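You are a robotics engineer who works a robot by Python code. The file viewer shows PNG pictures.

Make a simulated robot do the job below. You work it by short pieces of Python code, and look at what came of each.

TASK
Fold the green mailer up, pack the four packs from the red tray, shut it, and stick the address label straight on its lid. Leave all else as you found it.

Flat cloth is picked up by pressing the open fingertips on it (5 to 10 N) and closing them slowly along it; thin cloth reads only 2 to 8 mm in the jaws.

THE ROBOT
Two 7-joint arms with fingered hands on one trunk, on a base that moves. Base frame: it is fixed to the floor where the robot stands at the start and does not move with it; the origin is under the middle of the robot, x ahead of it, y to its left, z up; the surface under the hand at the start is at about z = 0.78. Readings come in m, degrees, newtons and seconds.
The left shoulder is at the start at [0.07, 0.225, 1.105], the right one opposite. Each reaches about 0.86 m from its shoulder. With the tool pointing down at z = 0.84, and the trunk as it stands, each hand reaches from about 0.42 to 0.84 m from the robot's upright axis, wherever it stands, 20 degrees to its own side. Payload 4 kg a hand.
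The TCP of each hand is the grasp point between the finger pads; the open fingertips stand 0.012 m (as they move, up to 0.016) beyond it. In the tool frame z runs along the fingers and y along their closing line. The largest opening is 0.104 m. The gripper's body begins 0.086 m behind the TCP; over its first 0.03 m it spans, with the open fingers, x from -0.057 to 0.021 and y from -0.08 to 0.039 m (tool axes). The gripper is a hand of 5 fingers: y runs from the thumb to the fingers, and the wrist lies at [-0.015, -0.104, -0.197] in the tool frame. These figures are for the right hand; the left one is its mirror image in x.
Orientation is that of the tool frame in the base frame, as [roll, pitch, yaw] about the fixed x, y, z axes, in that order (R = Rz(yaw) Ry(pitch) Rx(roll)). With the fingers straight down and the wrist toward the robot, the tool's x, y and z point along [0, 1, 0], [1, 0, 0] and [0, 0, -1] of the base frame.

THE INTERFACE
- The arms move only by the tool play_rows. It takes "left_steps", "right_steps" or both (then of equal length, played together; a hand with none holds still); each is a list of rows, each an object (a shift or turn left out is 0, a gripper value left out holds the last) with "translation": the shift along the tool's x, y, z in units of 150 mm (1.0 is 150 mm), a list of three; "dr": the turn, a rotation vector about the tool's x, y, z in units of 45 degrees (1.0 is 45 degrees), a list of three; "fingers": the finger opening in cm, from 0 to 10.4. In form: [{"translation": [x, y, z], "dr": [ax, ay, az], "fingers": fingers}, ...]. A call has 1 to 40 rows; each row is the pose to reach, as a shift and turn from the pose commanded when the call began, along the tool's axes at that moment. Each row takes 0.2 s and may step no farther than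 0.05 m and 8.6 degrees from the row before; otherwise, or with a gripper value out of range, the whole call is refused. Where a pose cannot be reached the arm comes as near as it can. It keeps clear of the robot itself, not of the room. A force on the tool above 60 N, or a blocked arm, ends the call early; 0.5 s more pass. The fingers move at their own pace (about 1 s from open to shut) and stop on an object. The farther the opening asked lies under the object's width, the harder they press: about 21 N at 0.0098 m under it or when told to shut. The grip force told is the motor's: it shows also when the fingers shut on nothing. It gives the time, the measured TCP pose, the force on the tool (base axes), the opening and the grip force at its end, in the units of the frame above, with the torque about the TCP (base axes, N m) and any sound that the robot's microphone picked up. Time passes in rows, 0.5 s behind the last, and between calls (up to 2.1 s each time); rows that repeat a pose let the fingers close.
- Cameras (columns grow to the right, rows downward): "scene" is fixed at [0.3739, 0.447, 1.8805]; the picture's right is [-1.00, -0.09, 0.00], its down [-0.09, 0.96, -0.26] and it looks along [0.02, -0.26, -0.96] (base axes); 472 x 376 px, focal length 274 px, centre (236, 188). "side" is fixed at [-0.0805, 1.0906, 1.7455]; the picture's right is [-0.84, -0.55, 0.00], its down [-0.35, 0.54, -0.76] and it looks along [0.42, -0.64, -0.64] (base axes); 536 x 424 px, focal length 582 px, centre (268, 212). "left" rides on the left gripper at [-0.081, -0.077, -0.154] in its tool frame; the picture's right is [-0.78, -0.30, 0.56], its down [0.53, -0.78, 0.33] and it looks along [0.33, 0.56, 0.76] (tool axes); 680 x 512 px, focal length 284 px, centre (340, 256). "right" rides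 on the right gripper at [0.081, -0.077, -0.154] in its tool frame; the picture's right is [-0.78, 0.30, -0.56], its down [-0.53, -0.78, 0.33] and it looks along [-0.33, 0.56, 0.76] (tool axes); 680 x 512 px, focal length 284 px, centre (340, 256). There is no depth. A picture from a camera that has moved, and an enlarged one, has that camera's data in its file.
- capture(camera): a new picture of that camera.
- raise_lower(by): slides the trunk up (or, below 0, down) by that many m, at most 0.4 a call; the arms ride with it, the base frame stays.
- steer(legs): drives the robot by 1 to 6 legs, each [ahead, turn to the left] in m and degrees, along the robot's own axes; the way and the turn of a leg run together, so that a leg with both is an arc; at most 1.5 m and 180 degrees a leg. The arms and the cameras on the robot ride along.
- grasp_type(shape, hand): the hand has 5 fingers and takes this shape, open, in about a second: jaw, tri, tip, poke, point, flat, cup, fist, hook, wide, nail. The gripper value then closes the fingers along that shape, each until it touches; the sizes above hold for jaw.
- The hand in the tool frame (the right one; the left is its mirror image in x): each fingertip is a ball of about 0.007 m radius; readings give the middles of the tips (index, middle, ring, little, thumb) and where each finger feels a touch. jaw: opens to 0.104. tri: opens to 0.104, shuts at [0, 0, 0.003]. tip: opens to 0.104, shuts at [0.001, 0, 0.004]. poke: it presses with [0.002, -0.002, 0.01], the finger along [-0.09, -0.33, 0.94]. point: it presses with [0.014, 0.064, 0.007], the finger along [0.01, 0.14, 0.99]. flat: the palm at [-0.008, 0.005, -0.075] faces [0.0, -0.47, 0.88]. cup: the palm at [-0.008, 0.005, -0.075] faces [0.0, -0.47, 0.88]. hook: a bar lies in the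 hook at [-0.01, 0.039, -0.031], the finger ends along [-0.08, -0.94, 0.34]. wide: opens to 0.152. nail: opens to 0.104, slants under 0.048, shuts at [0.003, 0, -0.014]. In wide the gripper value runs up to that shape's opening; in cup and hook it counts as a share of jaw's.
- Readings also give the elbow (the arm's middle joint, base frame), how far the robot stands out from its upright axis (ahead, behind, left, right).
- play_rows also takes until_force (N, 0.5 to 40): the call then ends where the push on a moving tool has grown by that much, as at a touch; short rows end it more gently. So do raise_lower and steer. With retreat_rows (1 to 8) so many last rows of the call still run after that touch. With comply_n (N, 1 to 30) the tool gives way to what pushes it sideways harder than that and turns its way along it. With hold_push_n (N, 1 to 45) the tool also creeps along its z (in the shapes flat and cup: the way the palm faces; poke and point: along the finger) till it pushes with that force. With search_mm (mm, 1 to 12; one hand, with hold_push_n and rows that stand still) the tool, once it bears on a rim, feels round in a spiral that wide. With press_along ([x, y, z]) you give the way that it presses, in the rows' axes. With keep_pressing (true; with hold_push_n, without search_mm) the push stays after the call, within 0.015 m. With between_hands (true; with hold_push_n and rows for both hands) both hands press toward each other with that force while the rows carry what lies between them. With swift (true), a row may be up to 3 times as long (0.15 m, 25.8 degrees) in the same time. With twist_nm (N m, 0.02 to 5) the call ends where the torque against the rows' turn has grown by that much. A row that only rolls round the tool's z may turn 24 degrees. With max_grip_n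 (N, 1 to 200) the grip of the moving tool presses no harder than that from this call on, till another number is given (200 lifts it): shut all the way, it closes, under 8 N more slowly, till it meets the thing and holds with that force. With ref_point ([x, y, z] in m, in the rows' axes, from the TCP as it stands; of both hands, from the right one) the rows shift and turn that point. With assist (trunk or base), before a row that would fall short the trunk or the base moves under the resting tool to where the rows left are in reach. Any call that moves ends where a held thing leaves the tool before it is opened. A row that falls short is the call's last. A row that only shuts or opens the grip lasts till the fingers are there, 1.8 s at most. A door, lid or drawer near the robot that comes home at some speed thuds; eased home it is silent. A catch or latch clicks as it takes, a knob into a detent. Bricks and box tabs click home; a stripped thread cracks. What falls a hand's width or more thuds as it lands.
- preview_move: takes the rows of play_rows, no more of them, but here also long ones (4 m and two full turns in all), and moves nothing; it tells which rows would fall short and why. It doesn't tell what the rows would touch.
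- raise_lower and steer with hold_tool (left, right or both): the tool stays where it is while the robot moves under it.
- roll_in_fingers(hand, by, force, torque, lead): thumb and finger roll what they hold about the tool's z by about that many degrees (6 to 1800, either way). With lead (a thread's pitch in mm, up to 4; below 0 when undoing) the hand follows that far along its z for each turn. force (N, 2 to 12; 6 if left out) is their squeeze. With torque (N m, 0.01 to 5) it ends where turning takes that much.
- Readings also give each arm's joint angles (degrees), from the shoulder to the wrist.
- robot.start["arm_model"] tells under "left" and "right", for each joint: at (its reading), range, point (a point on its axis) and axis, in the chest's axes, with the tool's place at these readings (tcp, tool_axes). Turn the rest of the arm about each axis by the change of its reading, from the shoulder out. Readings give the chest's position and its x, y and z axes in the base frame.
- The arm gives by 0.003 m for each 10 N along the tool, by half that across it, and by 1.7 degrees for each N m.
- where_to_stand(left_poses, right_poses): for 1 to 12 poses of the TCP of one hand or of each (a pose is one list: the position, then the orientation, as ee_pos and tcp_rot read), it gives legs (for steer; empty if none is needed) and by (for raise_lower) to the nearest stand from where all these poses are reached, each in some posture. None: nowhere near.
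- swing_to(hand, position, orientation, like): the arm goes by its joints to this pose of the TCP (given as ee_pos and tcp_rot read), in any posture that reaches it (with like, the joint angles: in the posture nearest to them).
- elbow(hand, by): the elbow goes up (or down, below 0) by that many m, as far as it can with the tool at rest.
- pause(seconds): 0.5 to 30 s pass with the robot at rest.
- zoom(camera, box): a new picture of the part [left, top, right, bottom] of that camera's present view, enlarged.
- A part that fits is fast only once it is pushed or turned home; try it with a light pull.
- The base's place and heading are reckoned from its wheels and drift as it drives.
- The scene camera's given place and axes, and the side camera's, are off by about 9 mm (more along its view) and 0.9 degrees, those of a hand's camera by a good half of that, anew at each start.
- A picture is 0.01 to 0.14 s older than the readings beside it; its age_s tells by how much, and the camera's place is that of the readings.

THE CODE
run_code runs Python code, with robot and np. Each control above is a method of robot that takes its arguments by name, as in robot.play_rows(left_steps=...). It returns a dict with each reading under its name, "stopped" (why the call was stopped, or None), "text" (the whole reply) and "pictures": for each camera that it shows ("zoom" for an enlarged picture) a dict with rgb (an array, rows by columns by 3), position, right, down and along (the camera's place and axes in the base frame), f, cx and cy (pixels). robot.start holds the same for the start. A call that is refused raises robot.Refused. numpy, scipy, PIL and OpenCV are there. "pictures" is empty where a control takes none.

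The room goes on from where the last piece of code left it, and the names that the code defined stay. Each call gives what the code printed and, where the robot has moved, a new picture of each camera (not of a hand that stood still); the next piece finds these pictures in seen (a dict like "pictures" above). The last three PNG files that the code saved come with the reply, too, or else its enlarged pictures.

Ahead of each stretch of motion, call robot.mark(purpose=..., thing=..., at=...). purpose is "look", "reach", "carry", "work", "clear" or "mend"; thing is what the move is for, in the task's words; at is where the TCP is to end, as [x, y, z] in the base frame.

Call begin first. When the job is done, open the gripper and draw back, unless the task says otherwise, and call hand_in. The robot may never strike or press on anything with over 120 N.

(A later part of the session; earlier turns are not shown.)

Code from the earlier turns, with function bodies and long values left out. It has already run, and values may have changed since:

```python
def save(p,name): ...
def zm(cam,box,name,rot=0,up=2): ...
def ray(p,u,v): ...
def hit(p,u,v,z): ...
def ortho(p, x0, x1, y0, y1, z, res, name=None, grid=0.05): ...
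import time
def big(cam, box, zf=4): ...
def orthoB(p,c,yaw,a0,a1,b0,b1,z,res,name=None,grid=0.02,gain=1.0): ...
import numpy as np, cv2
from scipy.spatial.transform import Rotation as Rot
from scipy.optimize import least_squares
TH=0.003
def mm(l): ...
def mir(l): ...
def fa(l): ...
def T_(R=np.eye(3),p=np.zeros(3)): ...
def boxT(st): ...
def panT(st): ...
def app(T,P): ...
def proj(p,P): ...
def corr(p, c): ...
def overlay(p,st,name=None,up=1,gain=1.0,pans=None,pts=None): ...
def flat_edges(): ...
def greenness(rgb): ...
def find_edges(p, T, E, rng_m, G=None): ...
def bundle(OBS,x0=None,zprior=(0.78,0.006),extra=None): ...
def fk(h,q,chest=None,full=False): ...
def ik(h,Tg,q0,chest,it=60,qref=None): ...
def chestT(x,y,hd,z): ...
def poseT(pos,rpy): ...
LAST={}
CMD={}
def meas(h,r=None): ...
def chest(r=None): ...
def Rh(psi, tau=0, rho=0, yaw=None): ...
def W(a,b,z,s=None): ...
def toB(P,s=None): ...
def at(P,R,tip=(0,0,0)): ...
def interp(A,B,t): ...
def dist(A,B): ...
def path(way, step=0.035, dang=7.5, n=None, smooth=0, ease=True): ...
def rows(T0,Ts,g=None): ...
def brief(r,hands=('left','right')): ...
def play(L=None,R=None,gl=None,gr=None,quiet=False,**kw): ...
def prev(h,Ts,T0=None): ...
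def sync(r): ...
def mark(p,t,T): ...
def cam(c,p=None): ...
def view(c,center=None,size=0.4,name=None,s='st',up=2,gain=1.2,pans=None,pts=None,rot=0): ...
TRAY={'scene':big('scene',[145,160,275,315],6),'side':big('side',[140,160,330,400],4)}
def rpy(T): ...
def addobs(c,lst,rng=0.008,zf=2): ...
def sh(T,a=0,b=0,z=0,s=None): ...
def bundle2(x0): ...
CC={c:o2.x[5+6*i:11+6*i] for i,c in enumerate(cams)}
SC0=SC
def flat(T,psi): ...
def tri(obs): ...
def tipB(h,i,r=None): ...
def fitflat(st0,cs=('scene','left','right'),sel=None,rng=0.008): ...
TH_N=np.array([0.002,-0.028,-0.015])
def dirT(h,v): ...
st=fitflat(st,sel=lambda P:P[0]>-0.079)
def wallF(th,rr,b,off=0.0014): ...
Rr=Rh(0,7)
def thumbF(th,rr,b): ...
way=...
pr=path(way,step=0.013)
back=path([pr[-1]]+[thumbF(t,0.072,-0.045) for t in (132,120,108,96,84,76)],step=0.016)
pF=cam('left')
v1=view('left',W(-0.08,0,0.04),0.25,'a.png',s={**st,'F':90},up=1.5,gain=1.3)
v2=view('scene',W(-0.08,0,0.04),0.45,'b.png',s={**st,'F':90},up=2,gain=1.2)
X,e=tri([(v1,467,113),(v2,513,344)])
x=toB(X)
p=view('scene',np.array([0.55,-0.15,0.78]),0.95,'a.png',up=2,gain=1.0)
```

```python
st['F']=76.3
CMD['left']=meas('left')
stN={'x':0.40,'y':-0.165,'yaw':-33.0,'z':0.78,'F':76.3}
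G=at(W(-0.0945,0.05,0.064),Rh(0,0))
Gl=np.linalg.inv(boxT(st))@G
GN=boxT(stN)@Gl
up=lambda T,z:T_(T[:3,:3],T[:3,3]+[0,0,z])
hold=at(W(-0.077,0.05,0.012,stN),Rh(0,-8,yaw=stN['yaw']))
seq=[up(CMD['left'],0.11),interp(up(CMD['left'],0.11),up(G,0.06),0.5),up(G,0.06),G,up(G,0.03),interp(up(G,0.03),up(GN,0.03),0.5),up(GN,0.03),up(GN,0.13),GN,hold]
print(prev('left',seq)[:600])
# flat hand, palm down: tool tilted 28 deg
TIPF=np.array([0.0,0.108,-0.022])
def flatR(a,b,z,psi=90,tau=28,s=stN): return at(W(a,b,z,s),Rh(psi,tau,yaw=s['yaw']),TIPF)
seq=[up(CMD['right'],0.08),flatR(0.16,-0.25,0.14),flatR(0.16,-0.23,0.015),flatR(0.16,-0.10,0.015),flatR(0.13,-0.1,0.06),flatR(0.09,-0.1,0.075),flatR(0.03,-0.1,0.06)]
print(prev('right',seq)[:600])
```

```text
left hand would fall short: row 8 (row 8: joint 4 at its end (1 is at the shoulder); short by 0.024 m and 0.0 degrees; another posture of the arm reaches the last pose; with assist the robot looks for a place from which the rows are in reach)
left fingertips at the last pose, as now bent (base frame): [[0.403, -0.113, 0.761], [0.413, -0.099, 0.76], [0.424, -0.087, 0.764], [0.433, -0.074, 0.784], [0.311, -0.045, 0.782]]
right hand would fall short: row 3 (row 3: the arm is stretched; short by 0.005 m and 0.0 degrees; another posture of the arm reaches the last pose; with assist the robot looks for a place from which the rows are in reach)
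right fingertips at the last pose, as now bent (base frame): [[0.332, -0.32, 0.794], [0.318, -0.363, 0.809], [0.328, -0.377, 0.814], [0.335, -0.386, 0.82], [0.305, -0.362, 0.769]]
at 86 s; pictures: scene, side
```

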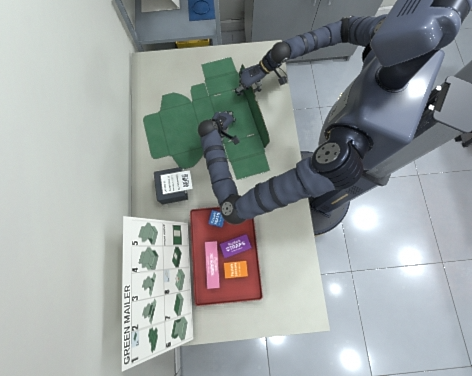

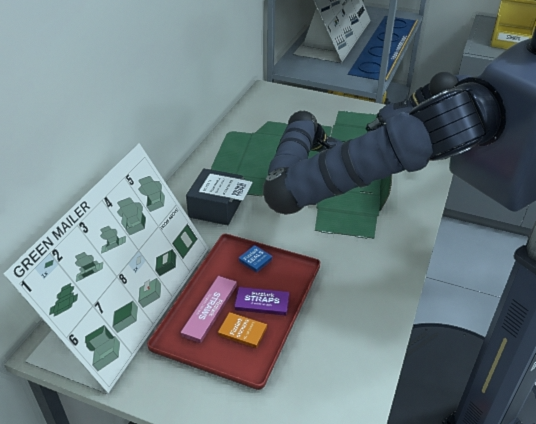

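```python
CMD['right']=interp(CMD['right'],meas('right'),0.5)
WR=flatR(0.16,-0.25,0.17,psi=80)
pr=path([CMD['right'],up(CMD['right'],0.09),up(interp(CMD['right'],WR,0.6),0.07),WR],smooth=2,step=0.035)
L1=up(CMD['left'],0.12)
pl=path([CMD['left'],L1,interp(L1,up(G,0.075),0.6),up(G,0.075),up(G,0.03)],smooth=2,step=0.035,dang=8)
pl=pl+[up(G,0.018),up(G,0.007),G]
print(len(pl),len(pr)); print(prev('left',pl)[:200]); print(prev('right',pr)[:200])
gl=[10.4]*4+list(np.linspace(10.4,5,len(pl)-4))
mark('reach','front wall of the green mailer',G)
r=play(pl,pr,gl=gl)
r=robot.grasp_type(shape='flat',hand='right'); LAST['r']=r; print(r['right_fingertips'])
view('left',G[:3,3],0.15,'a.png',up=1.5,gain=1.3)
view('scene',app(WR,[0,0.03,-0.07]),0.35,'b.png',s=None,up=2); view('side',app(WR,[0,0.03,-0.07]),0.35,'c.png',s=None,up=2,gain=1.5);
```

```text
24 12
every row is in reach
left fingertips at the last pose, as now bent (base frame): [[0.401, -0.145, 0.82], [0.395, -0.128, 0.82], [0.39, -0.112, 0.824], [0.382, -0.1, 0.844], [0.291, -0.182, 0.823]]
every row is in reach
right fingertips at the last pose, as now bent (base frame): [[0.351, -0.51, 0.903], [0.33, -0.549, 0.918], [0.338, -0.565, 0.923], [0.343, -0.576, 0.929], [0.318, -0.546, 0.878]
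!! off left 0.02012538674277591 2.0423362818071875
t=94.1 stopped=None
 l B=[-99.1  55.5  45.2] F_B=[ 0.5 -0.  -0.6] gap=0.0492 gf=0.1 q=[75, -2, -111, 104, 55, -108, 153] err=0.0mm 0.0deg
 r B=[-237.5 -280.7   98.6] F_B=[-1.   0.1  0.5] gap=0.0403 gf=0.1 q=[22, 60, -24, 73, 128, -71, -88] err=1.9mm 0.3deg
  | left joints allow a turn about the tool's z of: [260.0, -20.0]
  | right joints allow a turn about the tool's z of: [50.0, -100.0]
[[0.0113, 0.0946, -0.0227], [-0.0113, 0.1038, -0.0165], [-0.034, 0.0879, -0.0157], [-0.0563, 0.0698, -0.0299], [0.0496, 0.0514, -0.0468]]
at 95 s; pictures: scene, right, left, side, a.png, b.png, c.png
```

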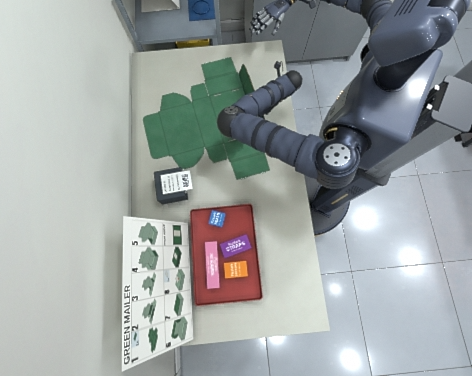

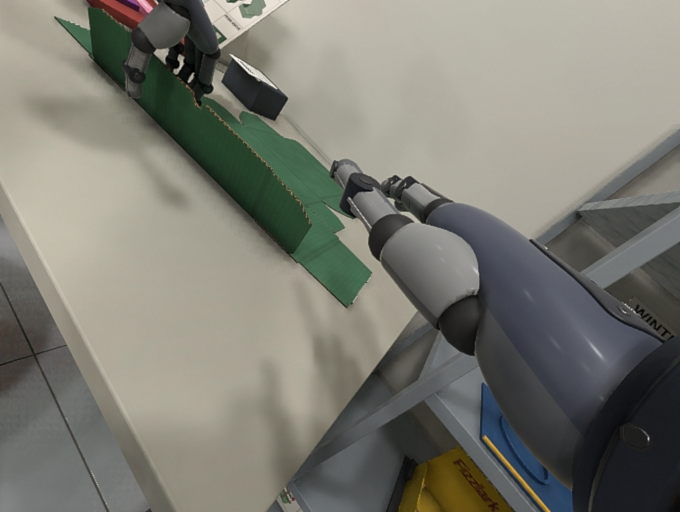

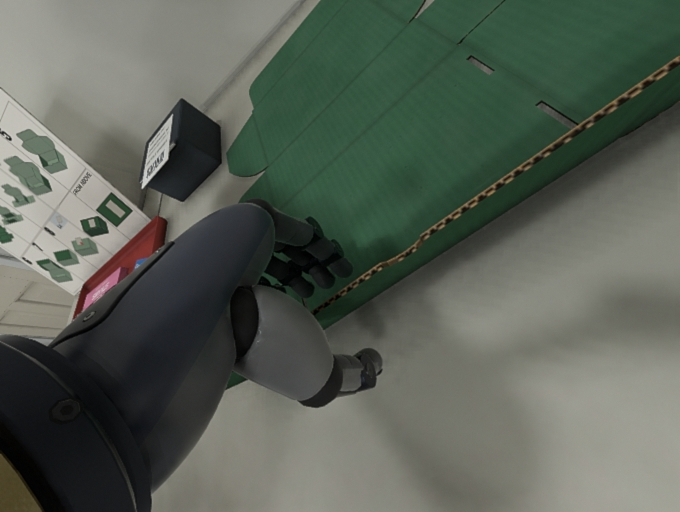

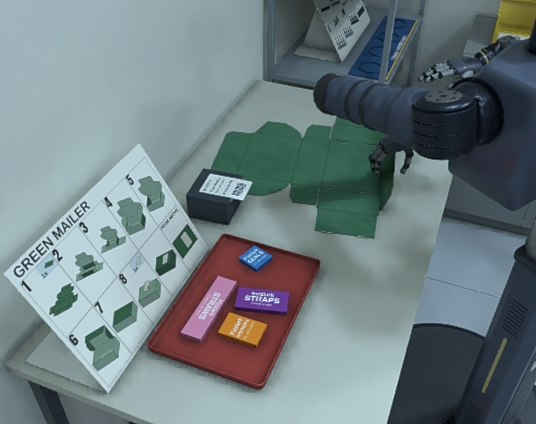

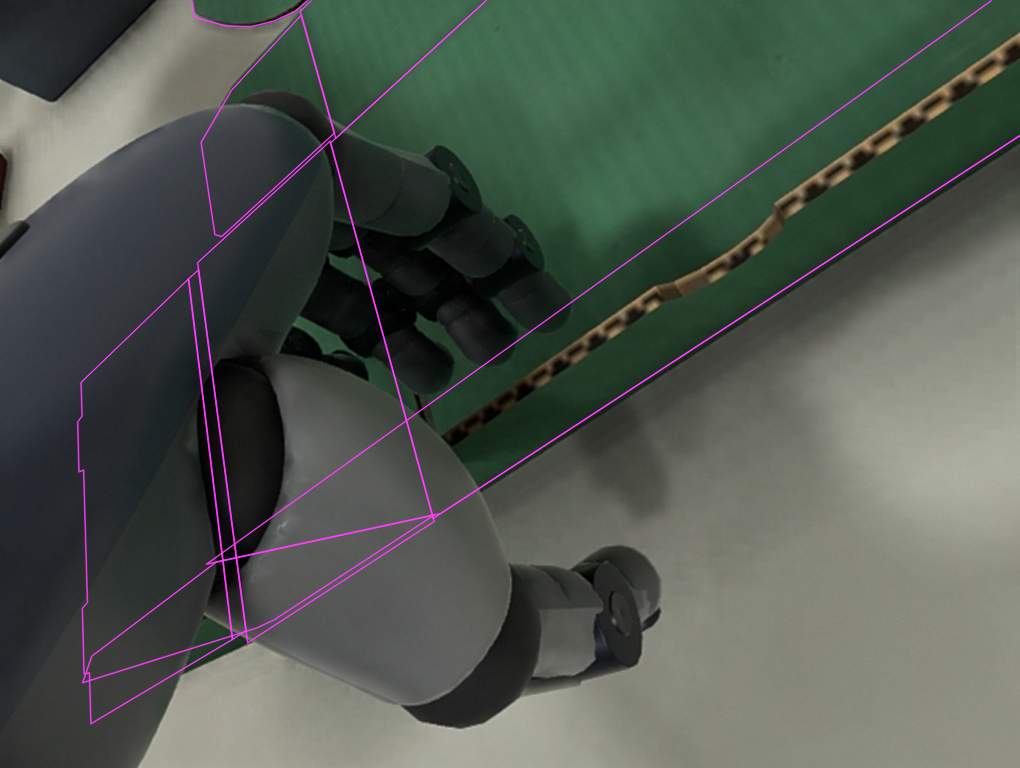

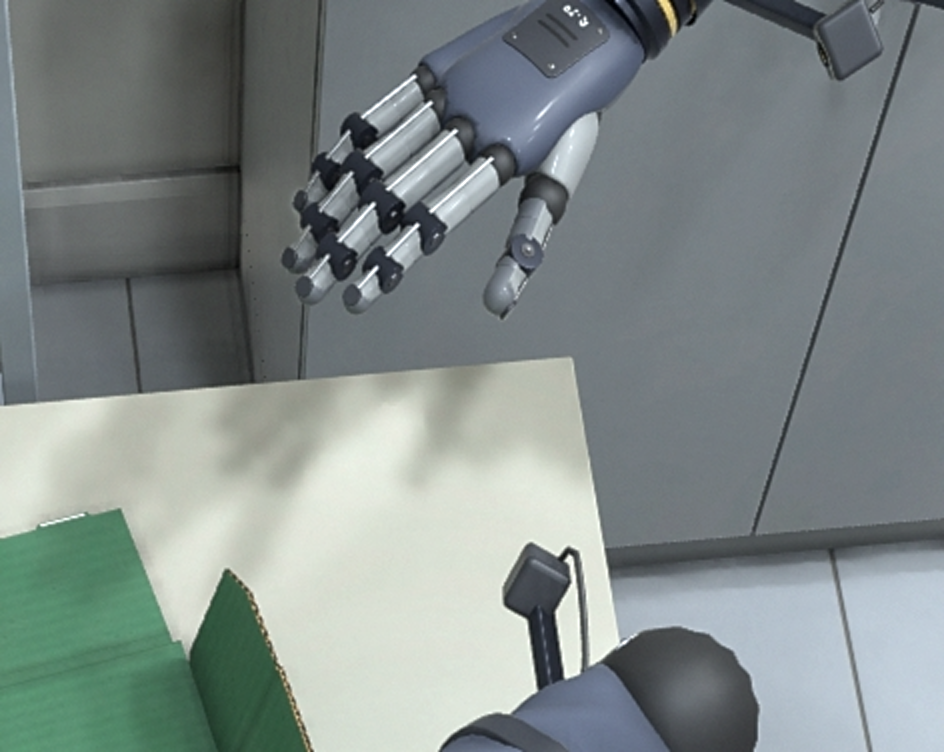

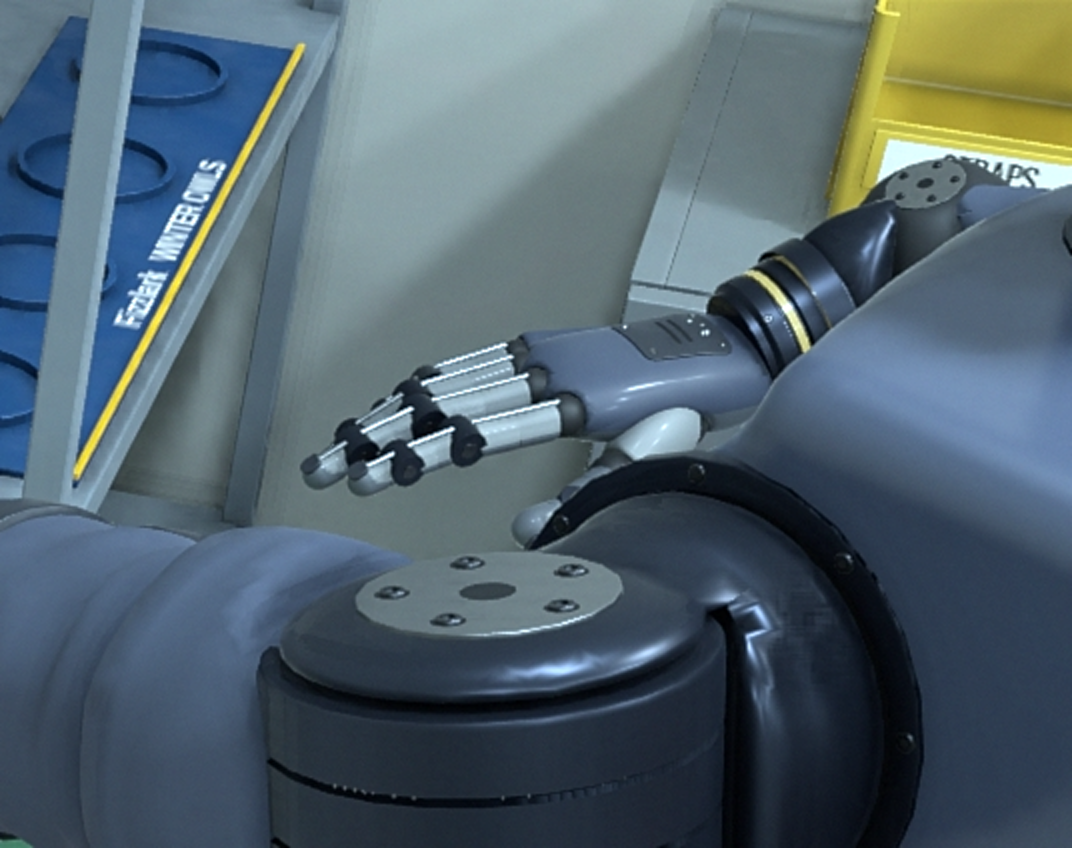

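```python
import re,json
def _tips(h,row):
    t=robot.preview_move(**{h+'_steps':[row]})['text']
    return np.array(json.loads(re.search(r'base frame\): (\[\[.*?\]\])',t).group(1)))
def truecmd(h):
    d=0.6; P={}
    for k in range(3):
        for s in (1,-1):
            v=[0.,0.,0.]; v[k]=s*d/0.15; P[k,s]=_tips(h,{'translation':v})
    R=np.stack([(P[k,1]-P[k,-1]).mean(0)/(2*d) for k in range(3)],1); U,_,V=np.linalg.svd(R); R=U@V
    c=np.mean([P[k] for k in P],0).mean(0)
    # turning half round x and y mirrors the tips about the TCP
    m=[c]+[_tips(h,{'dr':v}).mean(0) for v in ([3.999,0,0],[0,3.999,0],[0,0,3.999])]
    return T_(R,np.mean(m,0))
t0=time.time()
for h in('left','right'):
    T=truecmd(h); print(h,dist(T,meas(h)),dist(T,CMD[h]),np.round(toB(T[:3,3])*1000,1))
print(time.time()-t0)
```

```text
left (np.float64(0.002510339729111521), np.float64(0.1534521316908792)) (np.float64(0.0026041899998954883), np.float64(0.1534521316908792)) [-96.9  54.9  43.9]
right (np.float64(0.0009320303404695419), np.float64(0.03284561706821124)) (np.float64(0.0019915003178800844), np.float64(0.40980242214186896)) [-238.1 -281.2   98.2]
7.739184379577637
at 95 s; pictures: scene, side
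```

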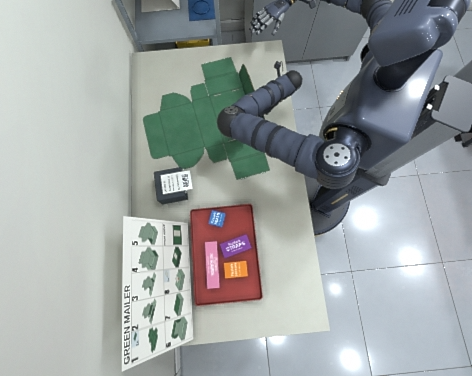

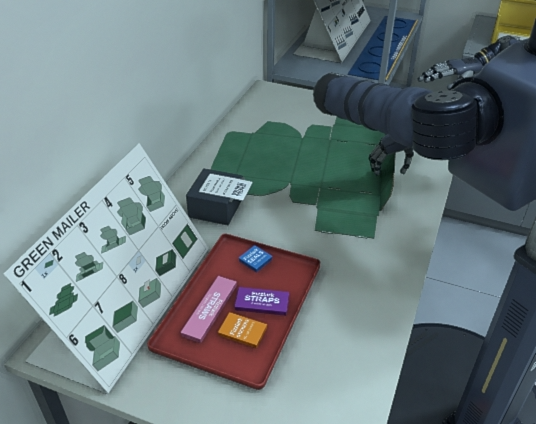

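```python
CMD['left']=interp(truecmd('left'),meas('left'),0.5)
G=at(W(-0.0925,0.053,0.056),Rh(0,0))
mark('reach','front wall of the green mailer',G)
r=play(path([CMD['left'],G],n=3)+[G]*2,None,gl=[4,3,2,1,0])
print(r['left_fingertips'])
def lifted(s,h):
    g=np.arcsin(h/0.472); Rg=Rot.from_euler('y',g).as_matrix(); piv=np.array([0.393,0,0])
    p=piv+Rg@(np.array([-0.0925,0.053,0.056])-piv)
    return at(W(*p,s),Rh(0,-4*h/0.13,yaw=s['yaw']))
def mix(s0,s1,t): return {k:s0[k]*(1-t)+s1[k]*t for k in('x','y','yaw','z')}
way=[CMD['left'],lifted(st,0.02)]+[lifted(mix(st,stN,t),0.025) for t in np.linspace(0.1,0.9,5)]+[lifted(stN,0.04),lifted(stN,0.13)]
pl=path(way,step=0.016,dang=3.5,smooth=1)
print(len(pl),prev('left',pl)[:150])
if r['left_finger_force']>8:
    mark('carry','green mailer',pl[-1])
    st_old=dict(st); st=dict(stN)
    r=play(pl,None)
    sl={**st,'pitch':16,'z':0.78+0.393*np.sin(np.radians(16)),'x':st['x']+0.015*np.cos(np.radians(33)),'y':st['y']-0.015*np.sin(np.radians(33))}
    view('scene',W(0.1,0,0.05),0.8,'a.png',s=sl); overlay(cam('right'),sl,'b.png',up=1.5,gain=1.2)
```

```text
t=97.5 stopped=None
 l B=[-91.6  53.3  55.9] F_B=[0.7 0.3 0. ] gap=0.0032 gf=21.2 q=[76, 0, -110, 106, 55, -109, 154] err=1.0mm 0.3deg
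 r B=[-237.6 -280.7   98.1] F_B=[-0.9  0.2  0.5] gap=0.0001 gf=0.0 q=[22, 60, -24, 73, 128, -71, -88] err=2.2mm 0.4deg
  | left_mean force: [0.11, 0.13, 0.18]
  | left_touch: [[-0.0058, 0.0012, 0.0049], [0.0109, 0.0016, 0.0044], [0.0266, 0.0, 0.0035], -, [0.0001, -0.0045, 0.0]]
  | right_mean force: [0.14, -0.33, -0.1]
  | left joints allow a turn about the tool's z of: [260.0, -20.0]
[[-0.0061, 0.0053, 0.004], [0.0112, 0.0054, 0.0034], [0.0271, 0.0054, 0.0017], [0.0436, 0.0062, -0.0117], [0.0007, -0.0092, 0.0023]]
24 every row is in reach
left fingertips at the last pose, as now bent (base frame): [[0.382, -0.096, 0.962], [0.392, -0.083, 0.963], [0.401, -0.068, 0.9
t=102.9 stopped=None
 l B=[-56.8  54.4 187.3] F_B=[-0.3  0.5 -0.4] gap=0.0008 gf=20.8 q=[111, 28, -118, 138, 55, -71, 107] err=2.1mm 0.3deg
 r B=[ 146.2 -332.6   98.1] F_B=[-0.4  0.2  0.5] gap=0.0001 gf=0.0 q=[22, 60, -25, 73, 129, -70, -88] err=2.3mm 0.4deg
  | left_touch: [[-0.0054, 0.0009, 0.0037], [0.0097, -0.0008, 0.0027], [0.0269, -0.0038, -0.0011], -, [0.0002, -0.0028, 0.0023]]
  | left joints allow a turn about the tool's z of: [50.0, -80.0]
at 103 s; pictures: scene, right, left, side, a.png, b.png
```

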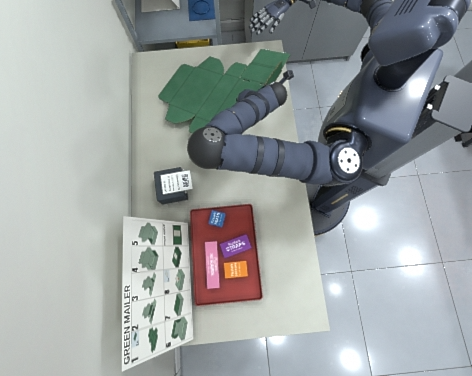

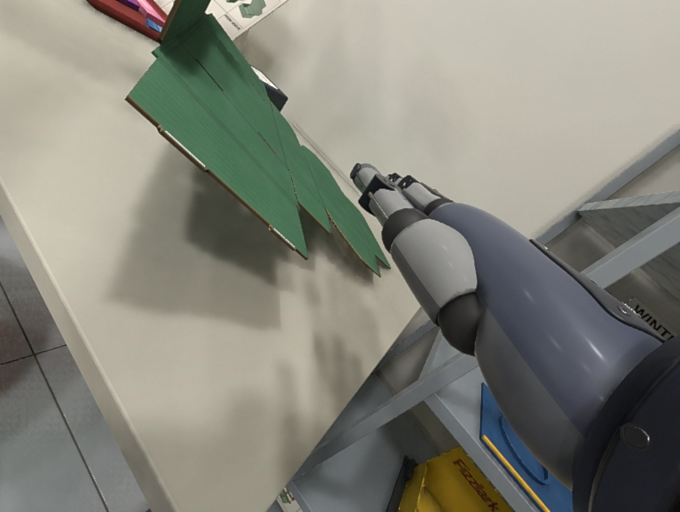

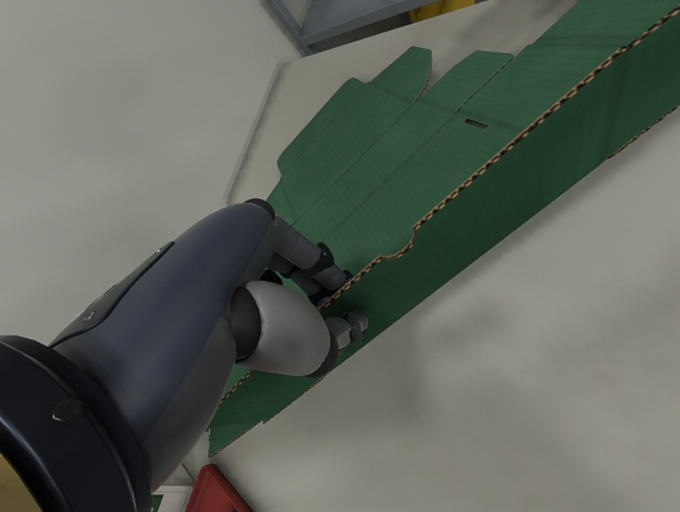

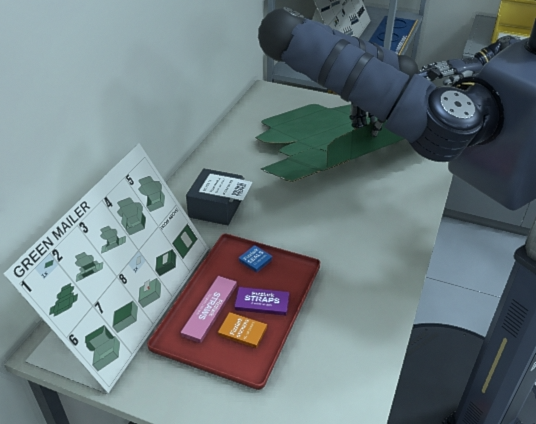

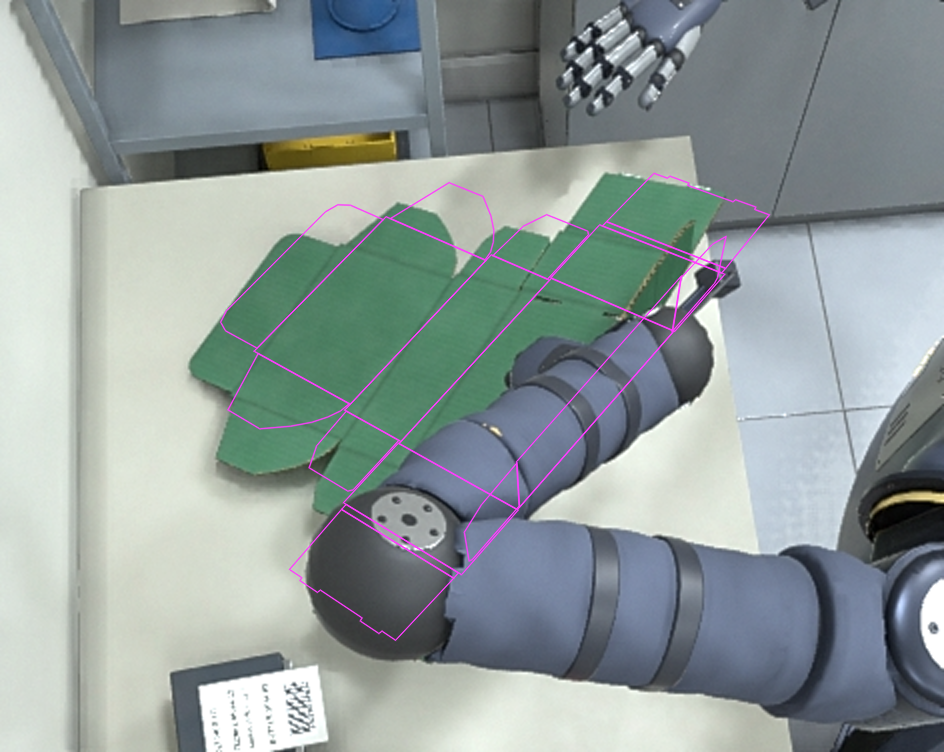

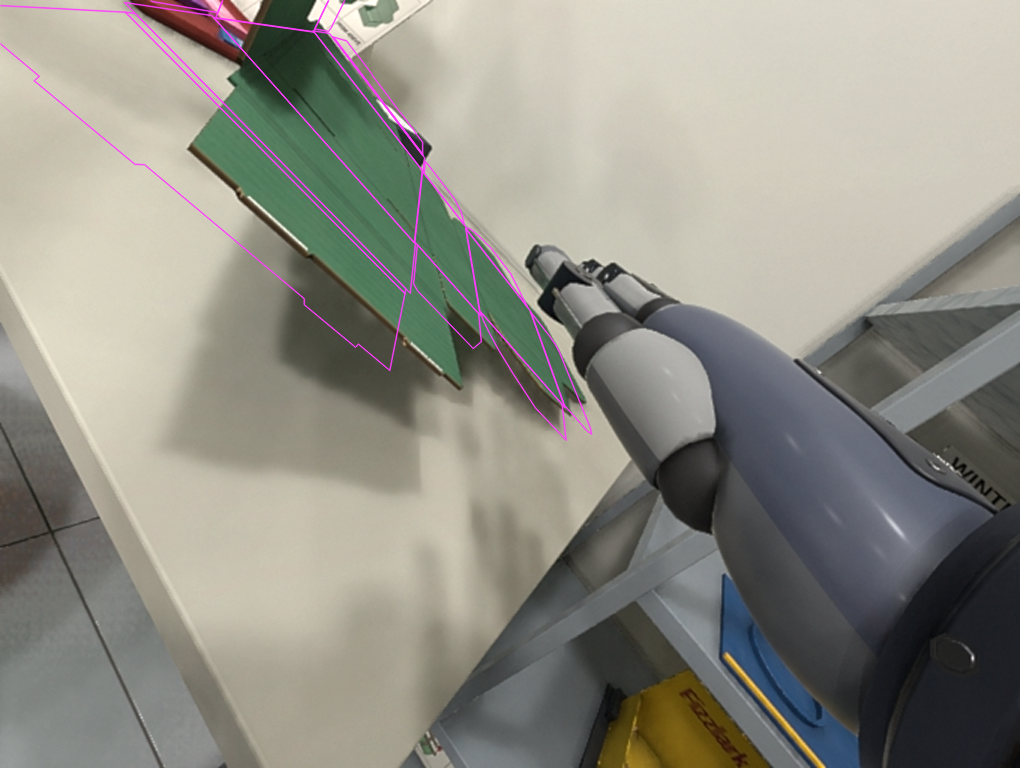

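```python
def fitc(s0,obs,free,prior=None,show=True):
    def mk(x):
        s=dict(s0); s.update({k:float(v) for k,v in zip(free,x)}); return s
    x0=np.array([s0.get(k,0) for k in free],float)
    sg=np.array([(prior or {}).get(k,0.1 if k in 'xyz' else 40) for k in free])
    def res(x):
        Ts=panT(mk(x)); out=[(x-x0)/sg]
        for p,u,v,n,ab in obs:
            P=app(Ts[n],[ab[0]*SC0/1000,ab[1]*SC0/1000,ab[2]/1000 if len(ab)>2 else TH/2]); upf=p.get('up',1)
            dep=(P-p['position'])@p['along']; out.append((proj(p,P)-np.array([u,v])/upf)*dep/p['f']/0.0015)
        return np.concatenate(out)
    o=least_squares(res,x0,x_scale=sg,loss='soft_l1')
    sd=np.sqrt(np.diag(np.linalg.inv(o.jac.T@o.jac)))
    if show: print({k:(round(float(v),4 if k in 'xyz' else 1),round(float(e),4 if k in 'xyz' else 1)) for k,v,e in zip(free,o.x,sd)},'res mm',np.round(np.linalg.norm(o.fun[len(free):].reshape(-1,2),axis=1)*1.5,1))
    return mk(o.x)
vs=view('scene',W(0.1,0,0.05),0.8,None,s=None); vr=cam('right'); vr['up']=1.5; vl=cam('left')
obs=[(vs,605,173,'iR',(74,-298)),(vs,727,193,'iR',(-74,-298)),(vs,398,203,'dR',(285,-188)),(vs,436,209,'dR',(232,-188)),(vs,217,460,'dL',(285,188)),(vs,254,474,'dL',(232,188)),
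(vr,189,148,'iR',(-74,-298)),(vr,461,387,'iR',(74,-298)),(vl,375,259,'F',(-163.5,11)),(vl,414,232,'F',(-163.5,-11)),(vl,413,47,'dR',(285,-188)),(vl,431,49,'dR',(232,-188)),(vl,476,123,'base',(42,-117,3))]
s2=fitc(sl,obs,['x','y','z','yaw','pitch','roll','F','K','lid','oR','sR'],prior={'K':5,'lid':3,'oR':3,'sR':2})
overlay(vs,s2,'a.png',up=2); overlay(vl,s2,'b.png',up=1.5,gain=1.3)
Ts=panT(s2)
for n,ab in(('T',(396,86)),('T',(396,-86)),('dR',(232,-188)),('eKR',(145,-197)),('eKR',(87,-197)),('K',(163,-122)),('iR',(74,-298)),('base',(-80,0)),('iL',(74,298))): print(n,ab,np.round(app(Ts[n],[ab[0]/1000,ab[1]/1000,0]),3))
```

```text
{'x': (0.4222, 0.0013), 'y': (-0.1654, 0.0009), 'z': (0.8828, 0.0025), 'yaw': (-24.5, 0.3), 'pitch': (19.0, 0.7), 'roll': (-0.5, 0.4), 'F': (73.4, 2.2), 'K': (4.5, 1.9), 'lid': (-0.7, 2.5), 'oR': (-0.5, 1.2), 'sR': (-0.1, 1.9)} res mm [0.5 0.6 1.6 5.  0.4 1.5 1.  2.2 3.1 0.7 1.8 0.8 2.4]
T (396, 86) [ 0.805 -0.245  0.775]
T (396, -86) [ 0.734 -0.402  0.776]
dR (232, -188) [ 0.547 -0.429  0.82 ]
eKR (145, -197) [ 0.467 -0.402  0.842]
eKR (87, -197) [ 0.416 -0.379  0.857]
K (163, -122) [ 0.514 -0.341  0.837]
iR (74, -298) [ 0.363 -0.466  0.859]
base (-80, 0) [ 0.353 -0.134  0.909]
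iL (74, 298) [0.609 0.077 0.856]
at 103 s; pictures: a.png, b.png
```

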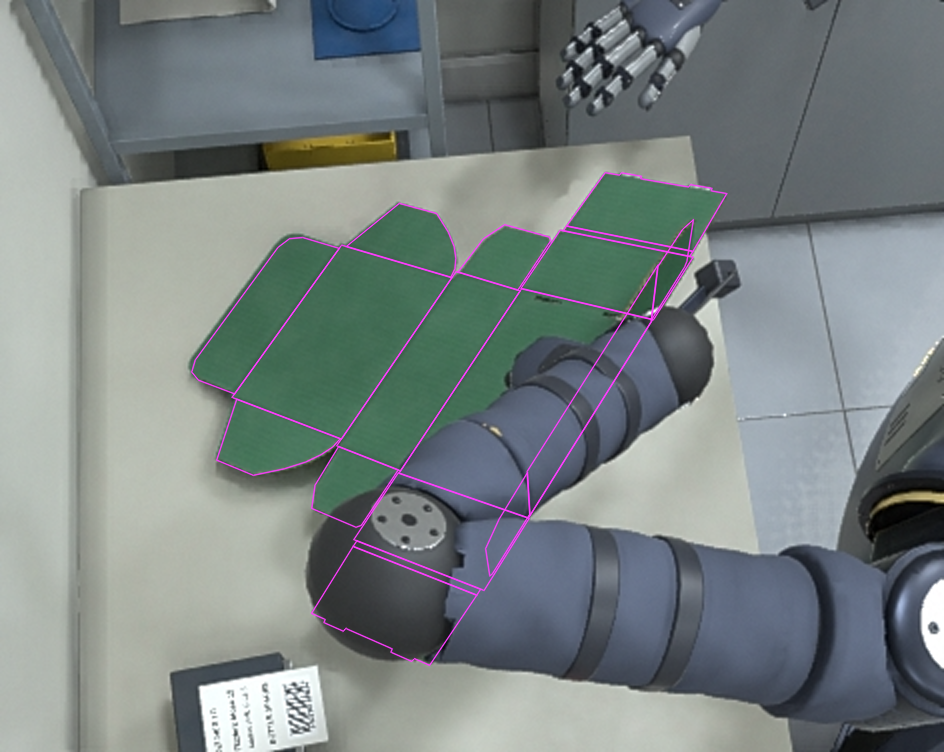

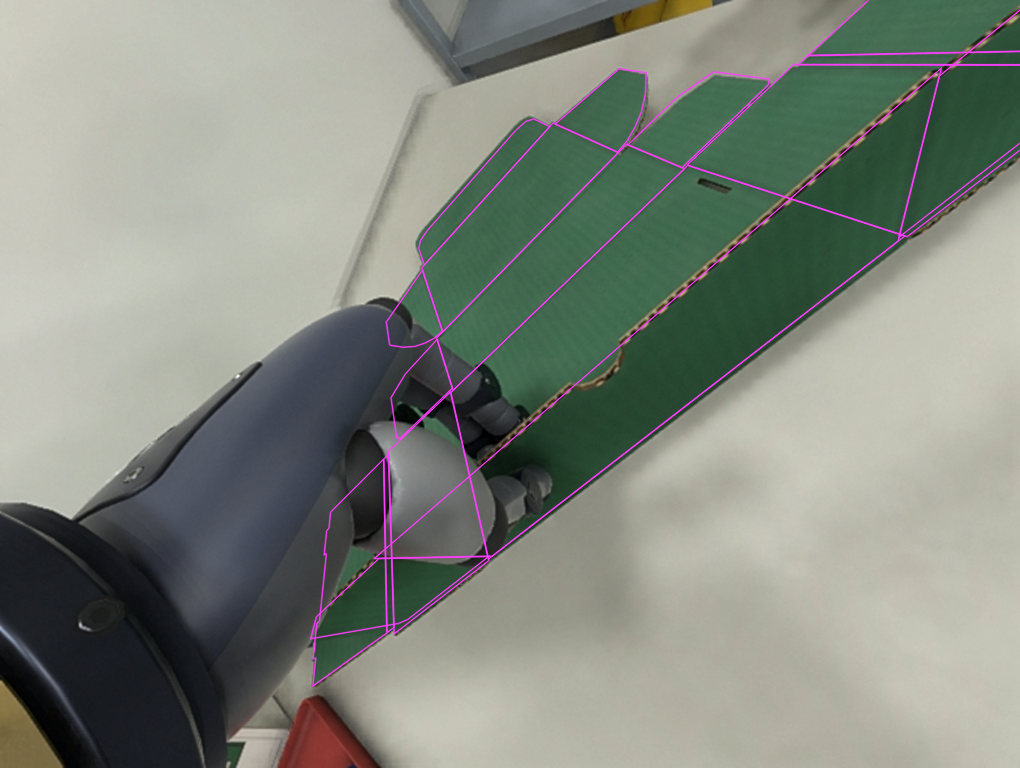

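```python
def rotz(T,deg,c=None):
    c=T[:3,3] if c is None else np.asarray(c); R=Rot.from_euler('z',deg,degrees=True).as_matrix()
    return T_(R@T[:3,:3],c+R@(T[:3,3]-c))
L2=rotz(CMD['left'],-9.5); L2[:3,3]+=[0.0,-0.012,0]
print(prev('left',[L2])[:250])
L3=rotz(CMD['left'],-9.5); L3[:3,3]+=[0.012,-0.012,0]
print(prev('left',[L3])[:250])
IT=np.array([0.0113,0.0946,-0.0227])
def flatI(a,b,z,psi=90,tau=28,rho=0,s=stN):
    R=Rh(psi,tau,yaw=s['yaw']); R=Rot.from_rotvec(boxT(s)[:3,1]*np.radians(rho)).as_matrix()@R
    return at(W(a,b,z,s),R,IT)
print(flatI(0,0,0,rho=60)[:3,0])
for psi in (90,84):
  seq=[flatI(0.17,-0.23,0.024,psi),flatI(0.17,-0.10,0.024,psi),flatI(0.15,-0.1,0.07,psi,rho=25),flatI(0.09,-0.1,0.09,90,20,60),flatI(0.015,-0.1,0.07,90,16,35)]
  print(psi,prev('right',seq)[:330])
  q=LAST['r']['right_joint angles']
  for T in seq:
    for dz in (0,-0.06):
      C=chest().copy(); C[2,3]+=dz
      q2,e,P=ik('right',T,q,C); print(dz,np.round(q2).astype(int),round(e,4),round(np.linalg.norm(P[5]-P[1]),3),end=' | ')
    print(); q=q2
```

```text
every row is in reach
left fingertips at the last pose, as now bent (base frame): [[0.381, -0.108, 0.963], [0.391, -0.095, 0.964], [0.4, -0.082, 0.968], [0.413, -0.072, 0.979], [0.375, -0.095, 0.965]]
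every row is in reach
left fingertips at the last pose, as now bent (base frame): [[0.393, -0.108, 0.963], [0.403, -0.095, 0.964], [0.412, -0.081, 0.968], [0.425, -0.072, 0.979], [0.387, -0.095, 0.965]]
[-0.4193  0.2723  0.866 ]
90 right hand would fall short: row 1 (row 1: the arm is stretched; short by 0.005 m and 0.0 degrees; another posture of the arm reaches the last pose; with assist the robot looks for a place from which the rows are in reach)
right fingertips at the last pose, as now bent (base frame): [[0.359, -0.256, 0.851], [0.38, -0.257, 0.837]
0 [  50   30  -38    7  116  -92 -124] 0.002 0.641 | -0.06 [  40   42  -34   41  120  -86 -106] 0.0 0.614 | 
0 [  39   29  -38   40  116  -73 -105] 0.0001 0.616 | -0.06 [ 38  35 -37  56 116 -71 -93] 0.0001 0.585 | 
0 [ 40  33 -42  47 119 -81 -78] 0.0 0.603 | -0.06 [ 40  38 -40  60 120 -80 -68] 0.0 0.574 | 
0 [ 39  36 -48  53 126 -94 -46] 0.0 0.59 | -0.06 [ 40  41 -46  65 129 -93 -36] 0.0002 0.561 | 
0 [ 26  49 -45  85 117 -74 -54] 0.0 0.501 | -0.06 [ 29  53 -43  93 119 -74 -47] 0.0 0.47 | 
84 every row is in reach
right fingertips at the last pose, as now bent (base frame): [[0.359, -0.256, 0.851], [0.38, -0.257, 0.837], [0.391, -0.275, 0.826], [0.396, -0.307, 0.818], [0.32, -0.285, 0.877]]
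0 [  36   38  -33   35  121  -80 -111] 0.0001 0.623 | -0.06 [  32   46  -31   52  122  -77 -100] 0.0 0.592 | 
0 [ 33  33 -36  52 116 -64 -99] 0.0 0.594 | -0.06 [ 32  39 -36  65 116 -62 -88] 0.0 0.561 | 
0 [ 35  38 -42  59 119 -72 -70] 0.0 0.576 | -0.06 [ 36  43 -41  70 120 -71 -61] 0.0 0.547 | 
0 [ 40  36 -49  53 127 -94 -46] 0.0 0.59 | -0.06 [ 41  42 -47  65 130 -92 -37] 0.0001 0.561 | 
0 [ 27  49 -47  85 118 -73 -55] 0.0 0.501 | -0.06 [ 30  54 -45  93 120 -73 -47] 0.0 0.47 |
at 103 s; pictures: scene, side
```

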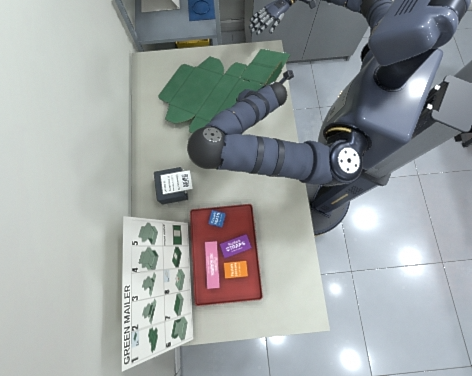

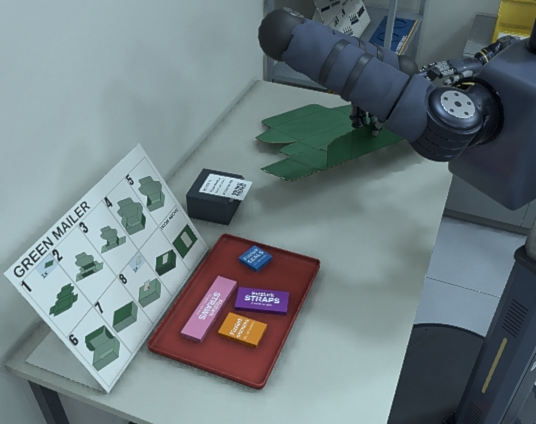

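```python
stN={'x':0.395,'y':-0.175,'yaw':-34.0,'z':0.78,'F':76.3}; st=dict(stN)
print(LAST['r']['right_fingertips'])
R1=flatI(0.17,-0.235,0.028,psi=84,s=stN)
pr=path([CMD['right'],up(R1,0.07),R1],smooth=1,step=0.022)
pl=path([CMD['left'],L2],dang=1.6)
print(len(pl),len(pr),prev('right',pr)[:150])
mark('reach','back wall of the green mailer',R1)
r=play(pl,pr)
sl={**s2,'yaw':-34,'x':0.345+0.075*np.cos(np.radians(34)),'y':-0.142-0.075*np.sin(np.radians(34))}
vs=view('scene',W(0.12,-0.1,0.05),0.6,'a.png',s=sl); overlay(cam('right'),sl,'b.png',up=1.5,gain=1.2);
```

```text
[[0.0121, 0.0963, -0.0242], [-0.0116, 0.1062, -0.0205], [-0.0328, 0.0979, -0.0243], [-0.0552, 0.0763, -0.0357], [0.0408, 0.0561, -0.0468]]
7 8 every row is in reach
right fingertips at the last pose, as now bent (base frame): [[0.405, -0.464, 0.808], [0.429, -0.47, 0.809], [0.44, -0.491, 0.80
t=104.8 stopped=None
 l B=[-52.4  53.4 186.3] F_B=[-0.5  0.2 -0.6] gap=0.0004 gf=20.9 q=[111, 29, -118, 136, 54, -65, 97] err=2.0mm 0.4deg
 r B=[ 174.7 -307.6  -38.5] F_B=[ 0.1 -0.1  0.6] gap=0.0001 gf=0.0 q=[35, 39, -30, 33, 119, -82, -112] err=2.5mm 0.5deg
  | left_touch: [[-0.0062, 0.0007, 0.0043], [0.0102, -0.0001, 0.0034], [0.0268, -0.0038, -0.0009], -, [0.0008, -0.0023, 0.0027]]
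  | left joints allow a turn about the tool's z of: [40.0, -90.0]
  | right joints allow a turn about the tool's z of: [60.0, -10.0]
at 105 s; pictures: scene, right, left, side, a.png, b.png
```

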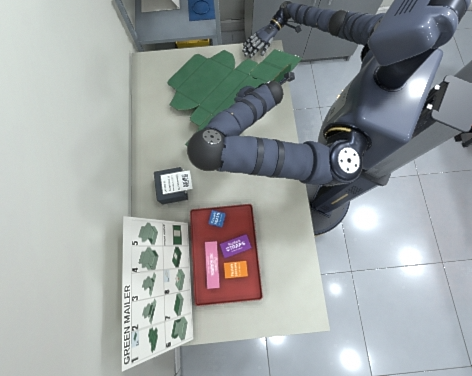

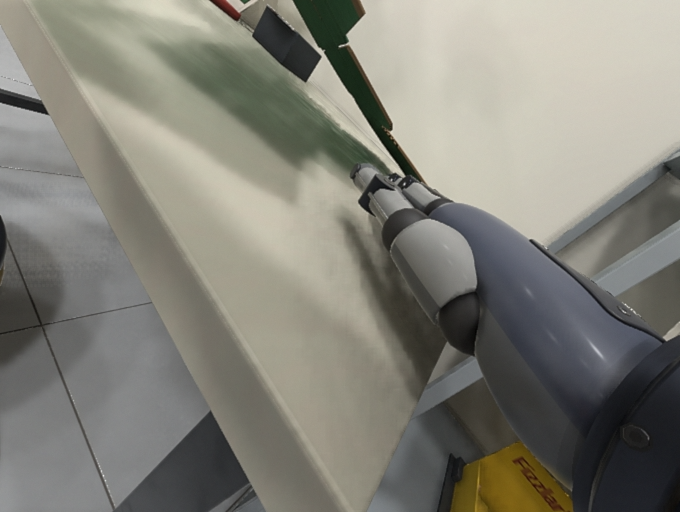

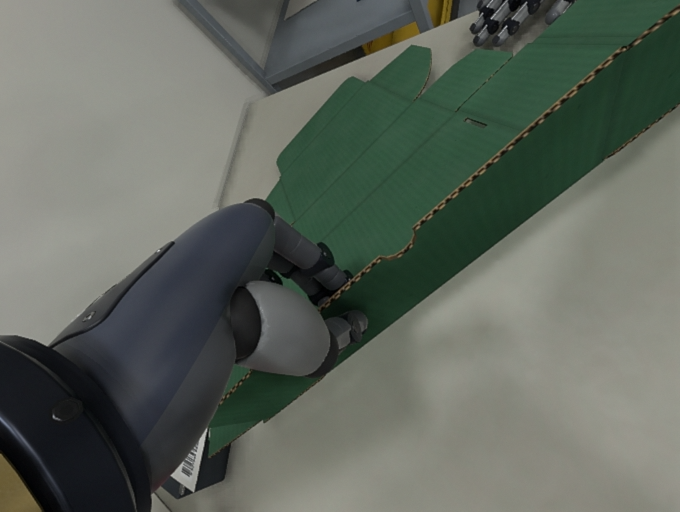

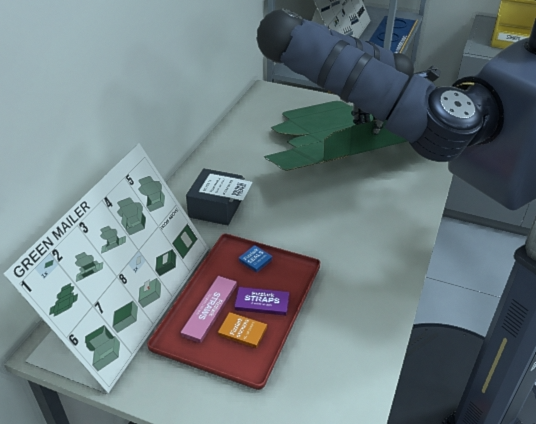

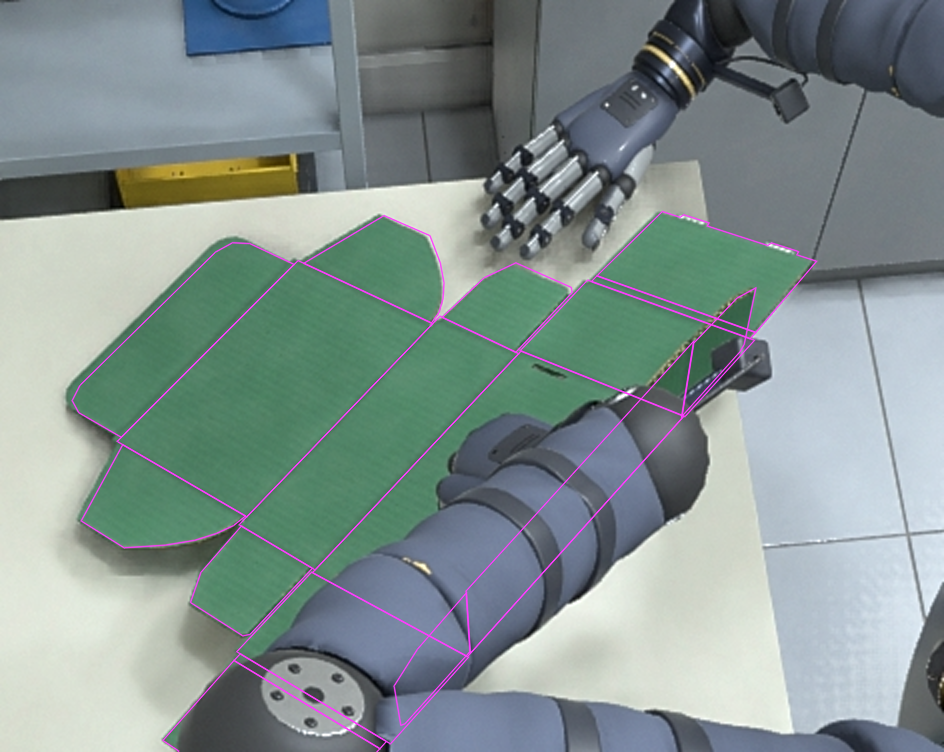

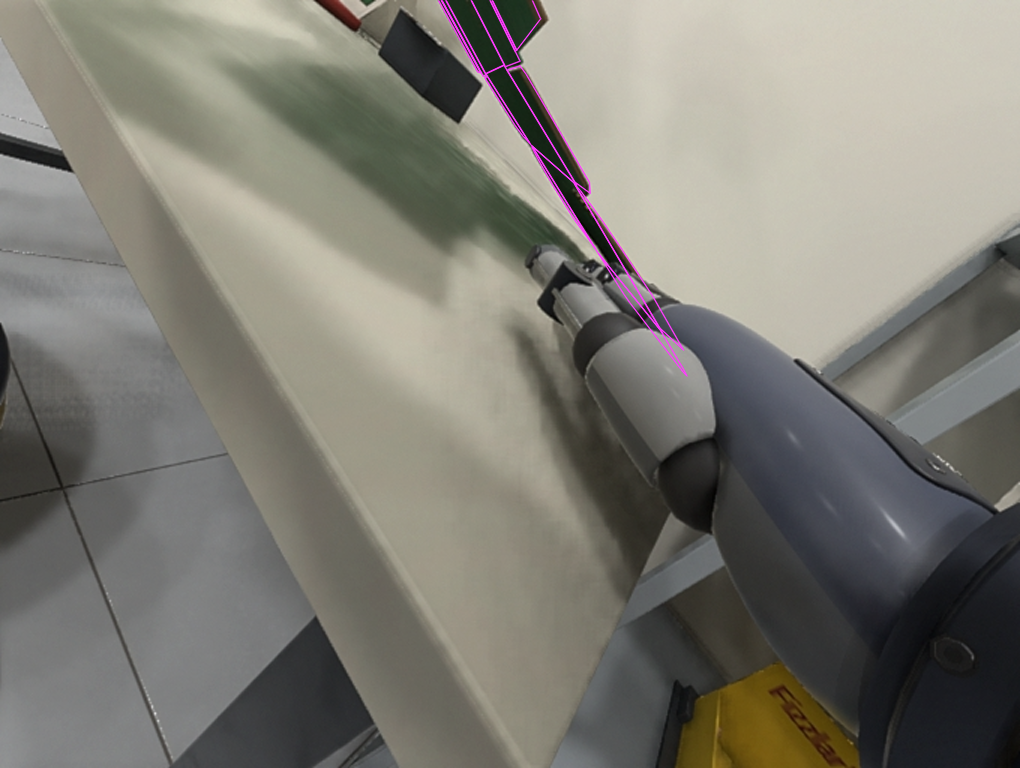

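```python
R2=flatI(0.165,-0.21,0.020,psi=84); R3=flatI(0.165,-0.10,0.020,psi=86)
pr=path([CMD['right'],R2,R3],step=0.02)
mark('reach','back wall of the green mailer',R3)
r=play(None,pr)
Lset=at(W(-0.0925,0.053,0.057),Rh(-8.5,0))
mid=lifted(stN,0.065); mid=T_(Rh(-8.5,-2),mid[:3,3])
pl=path([CMD['left'],mid,Lset],step=0.022)
mark('carry','green mailer',Lset)
r=play(pl,None)
vs=view('scene',W(0.12,-0.1,0.05),0.6,'a.png',s={**st,'K':15}); overlay(cam('right'),{**st,'K':15},'b.png',up=1.5,gain=1.2);overlay(cam('left'),{**st,'K':15},'c.png',up=1.5,gain=1.2);
```

```text
t=107.0 stopped=None
 l B=[-52.4  53.9 187.5] F_B=[ 0.4  0.1 -0.4] gap=0.0000 gf=21.3 q=[111, 29, -118, 136, 54, -65, 97] err=1.7mm 0.5deg
 r B=[ 170.  -157.3  -46.8] F_B=[-0.1 -0.6 -0.3] gap=0.0001 gf=0.1 q=[34, 32, -37, 49, 117, -67, -101] err=4.1mm 0.4deg
  | left_touch: [[-0.0072, 0.0001, 0.0039], [0.01, -0.0021, 0.0027], [0.0269, -0.004, 0.0], -, [0.0002, -0.0026, 0.0025]]
  | right joints allow a turn about the tool's z of: [50.0, -30.0]
t=109.1 stopped=None
 l B=[-93.8  53.   56.6] F_B=[-0.6 -0.   3.1] gap=0.0015 gf=21.4 q=[86, 27, -128, 135, 18, -74, 109] err=1.3mm 0.4deg
 r B=[ 169.9 -157.5  -46.9] F_B=[-0.   0.4 -1.2] gap=0.0001 gf=0.0 q=[34, 31, -37, 48, 117, -67, -102] err=4.2mm 0.3deg
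  | left_touch: [[-0.0071, -0.0003, 0.0037], [0.0097, -0.0024, 0.0034], [0.0268, -0.0051, 0.001], -, [0.0, -0.0057, 0.0009]]
  | left joints allow a turn about the tool's z of: [60.0, -80.0]
at 109 s; pictures: scene, right, left, side, a.png, b.png, c.png
```

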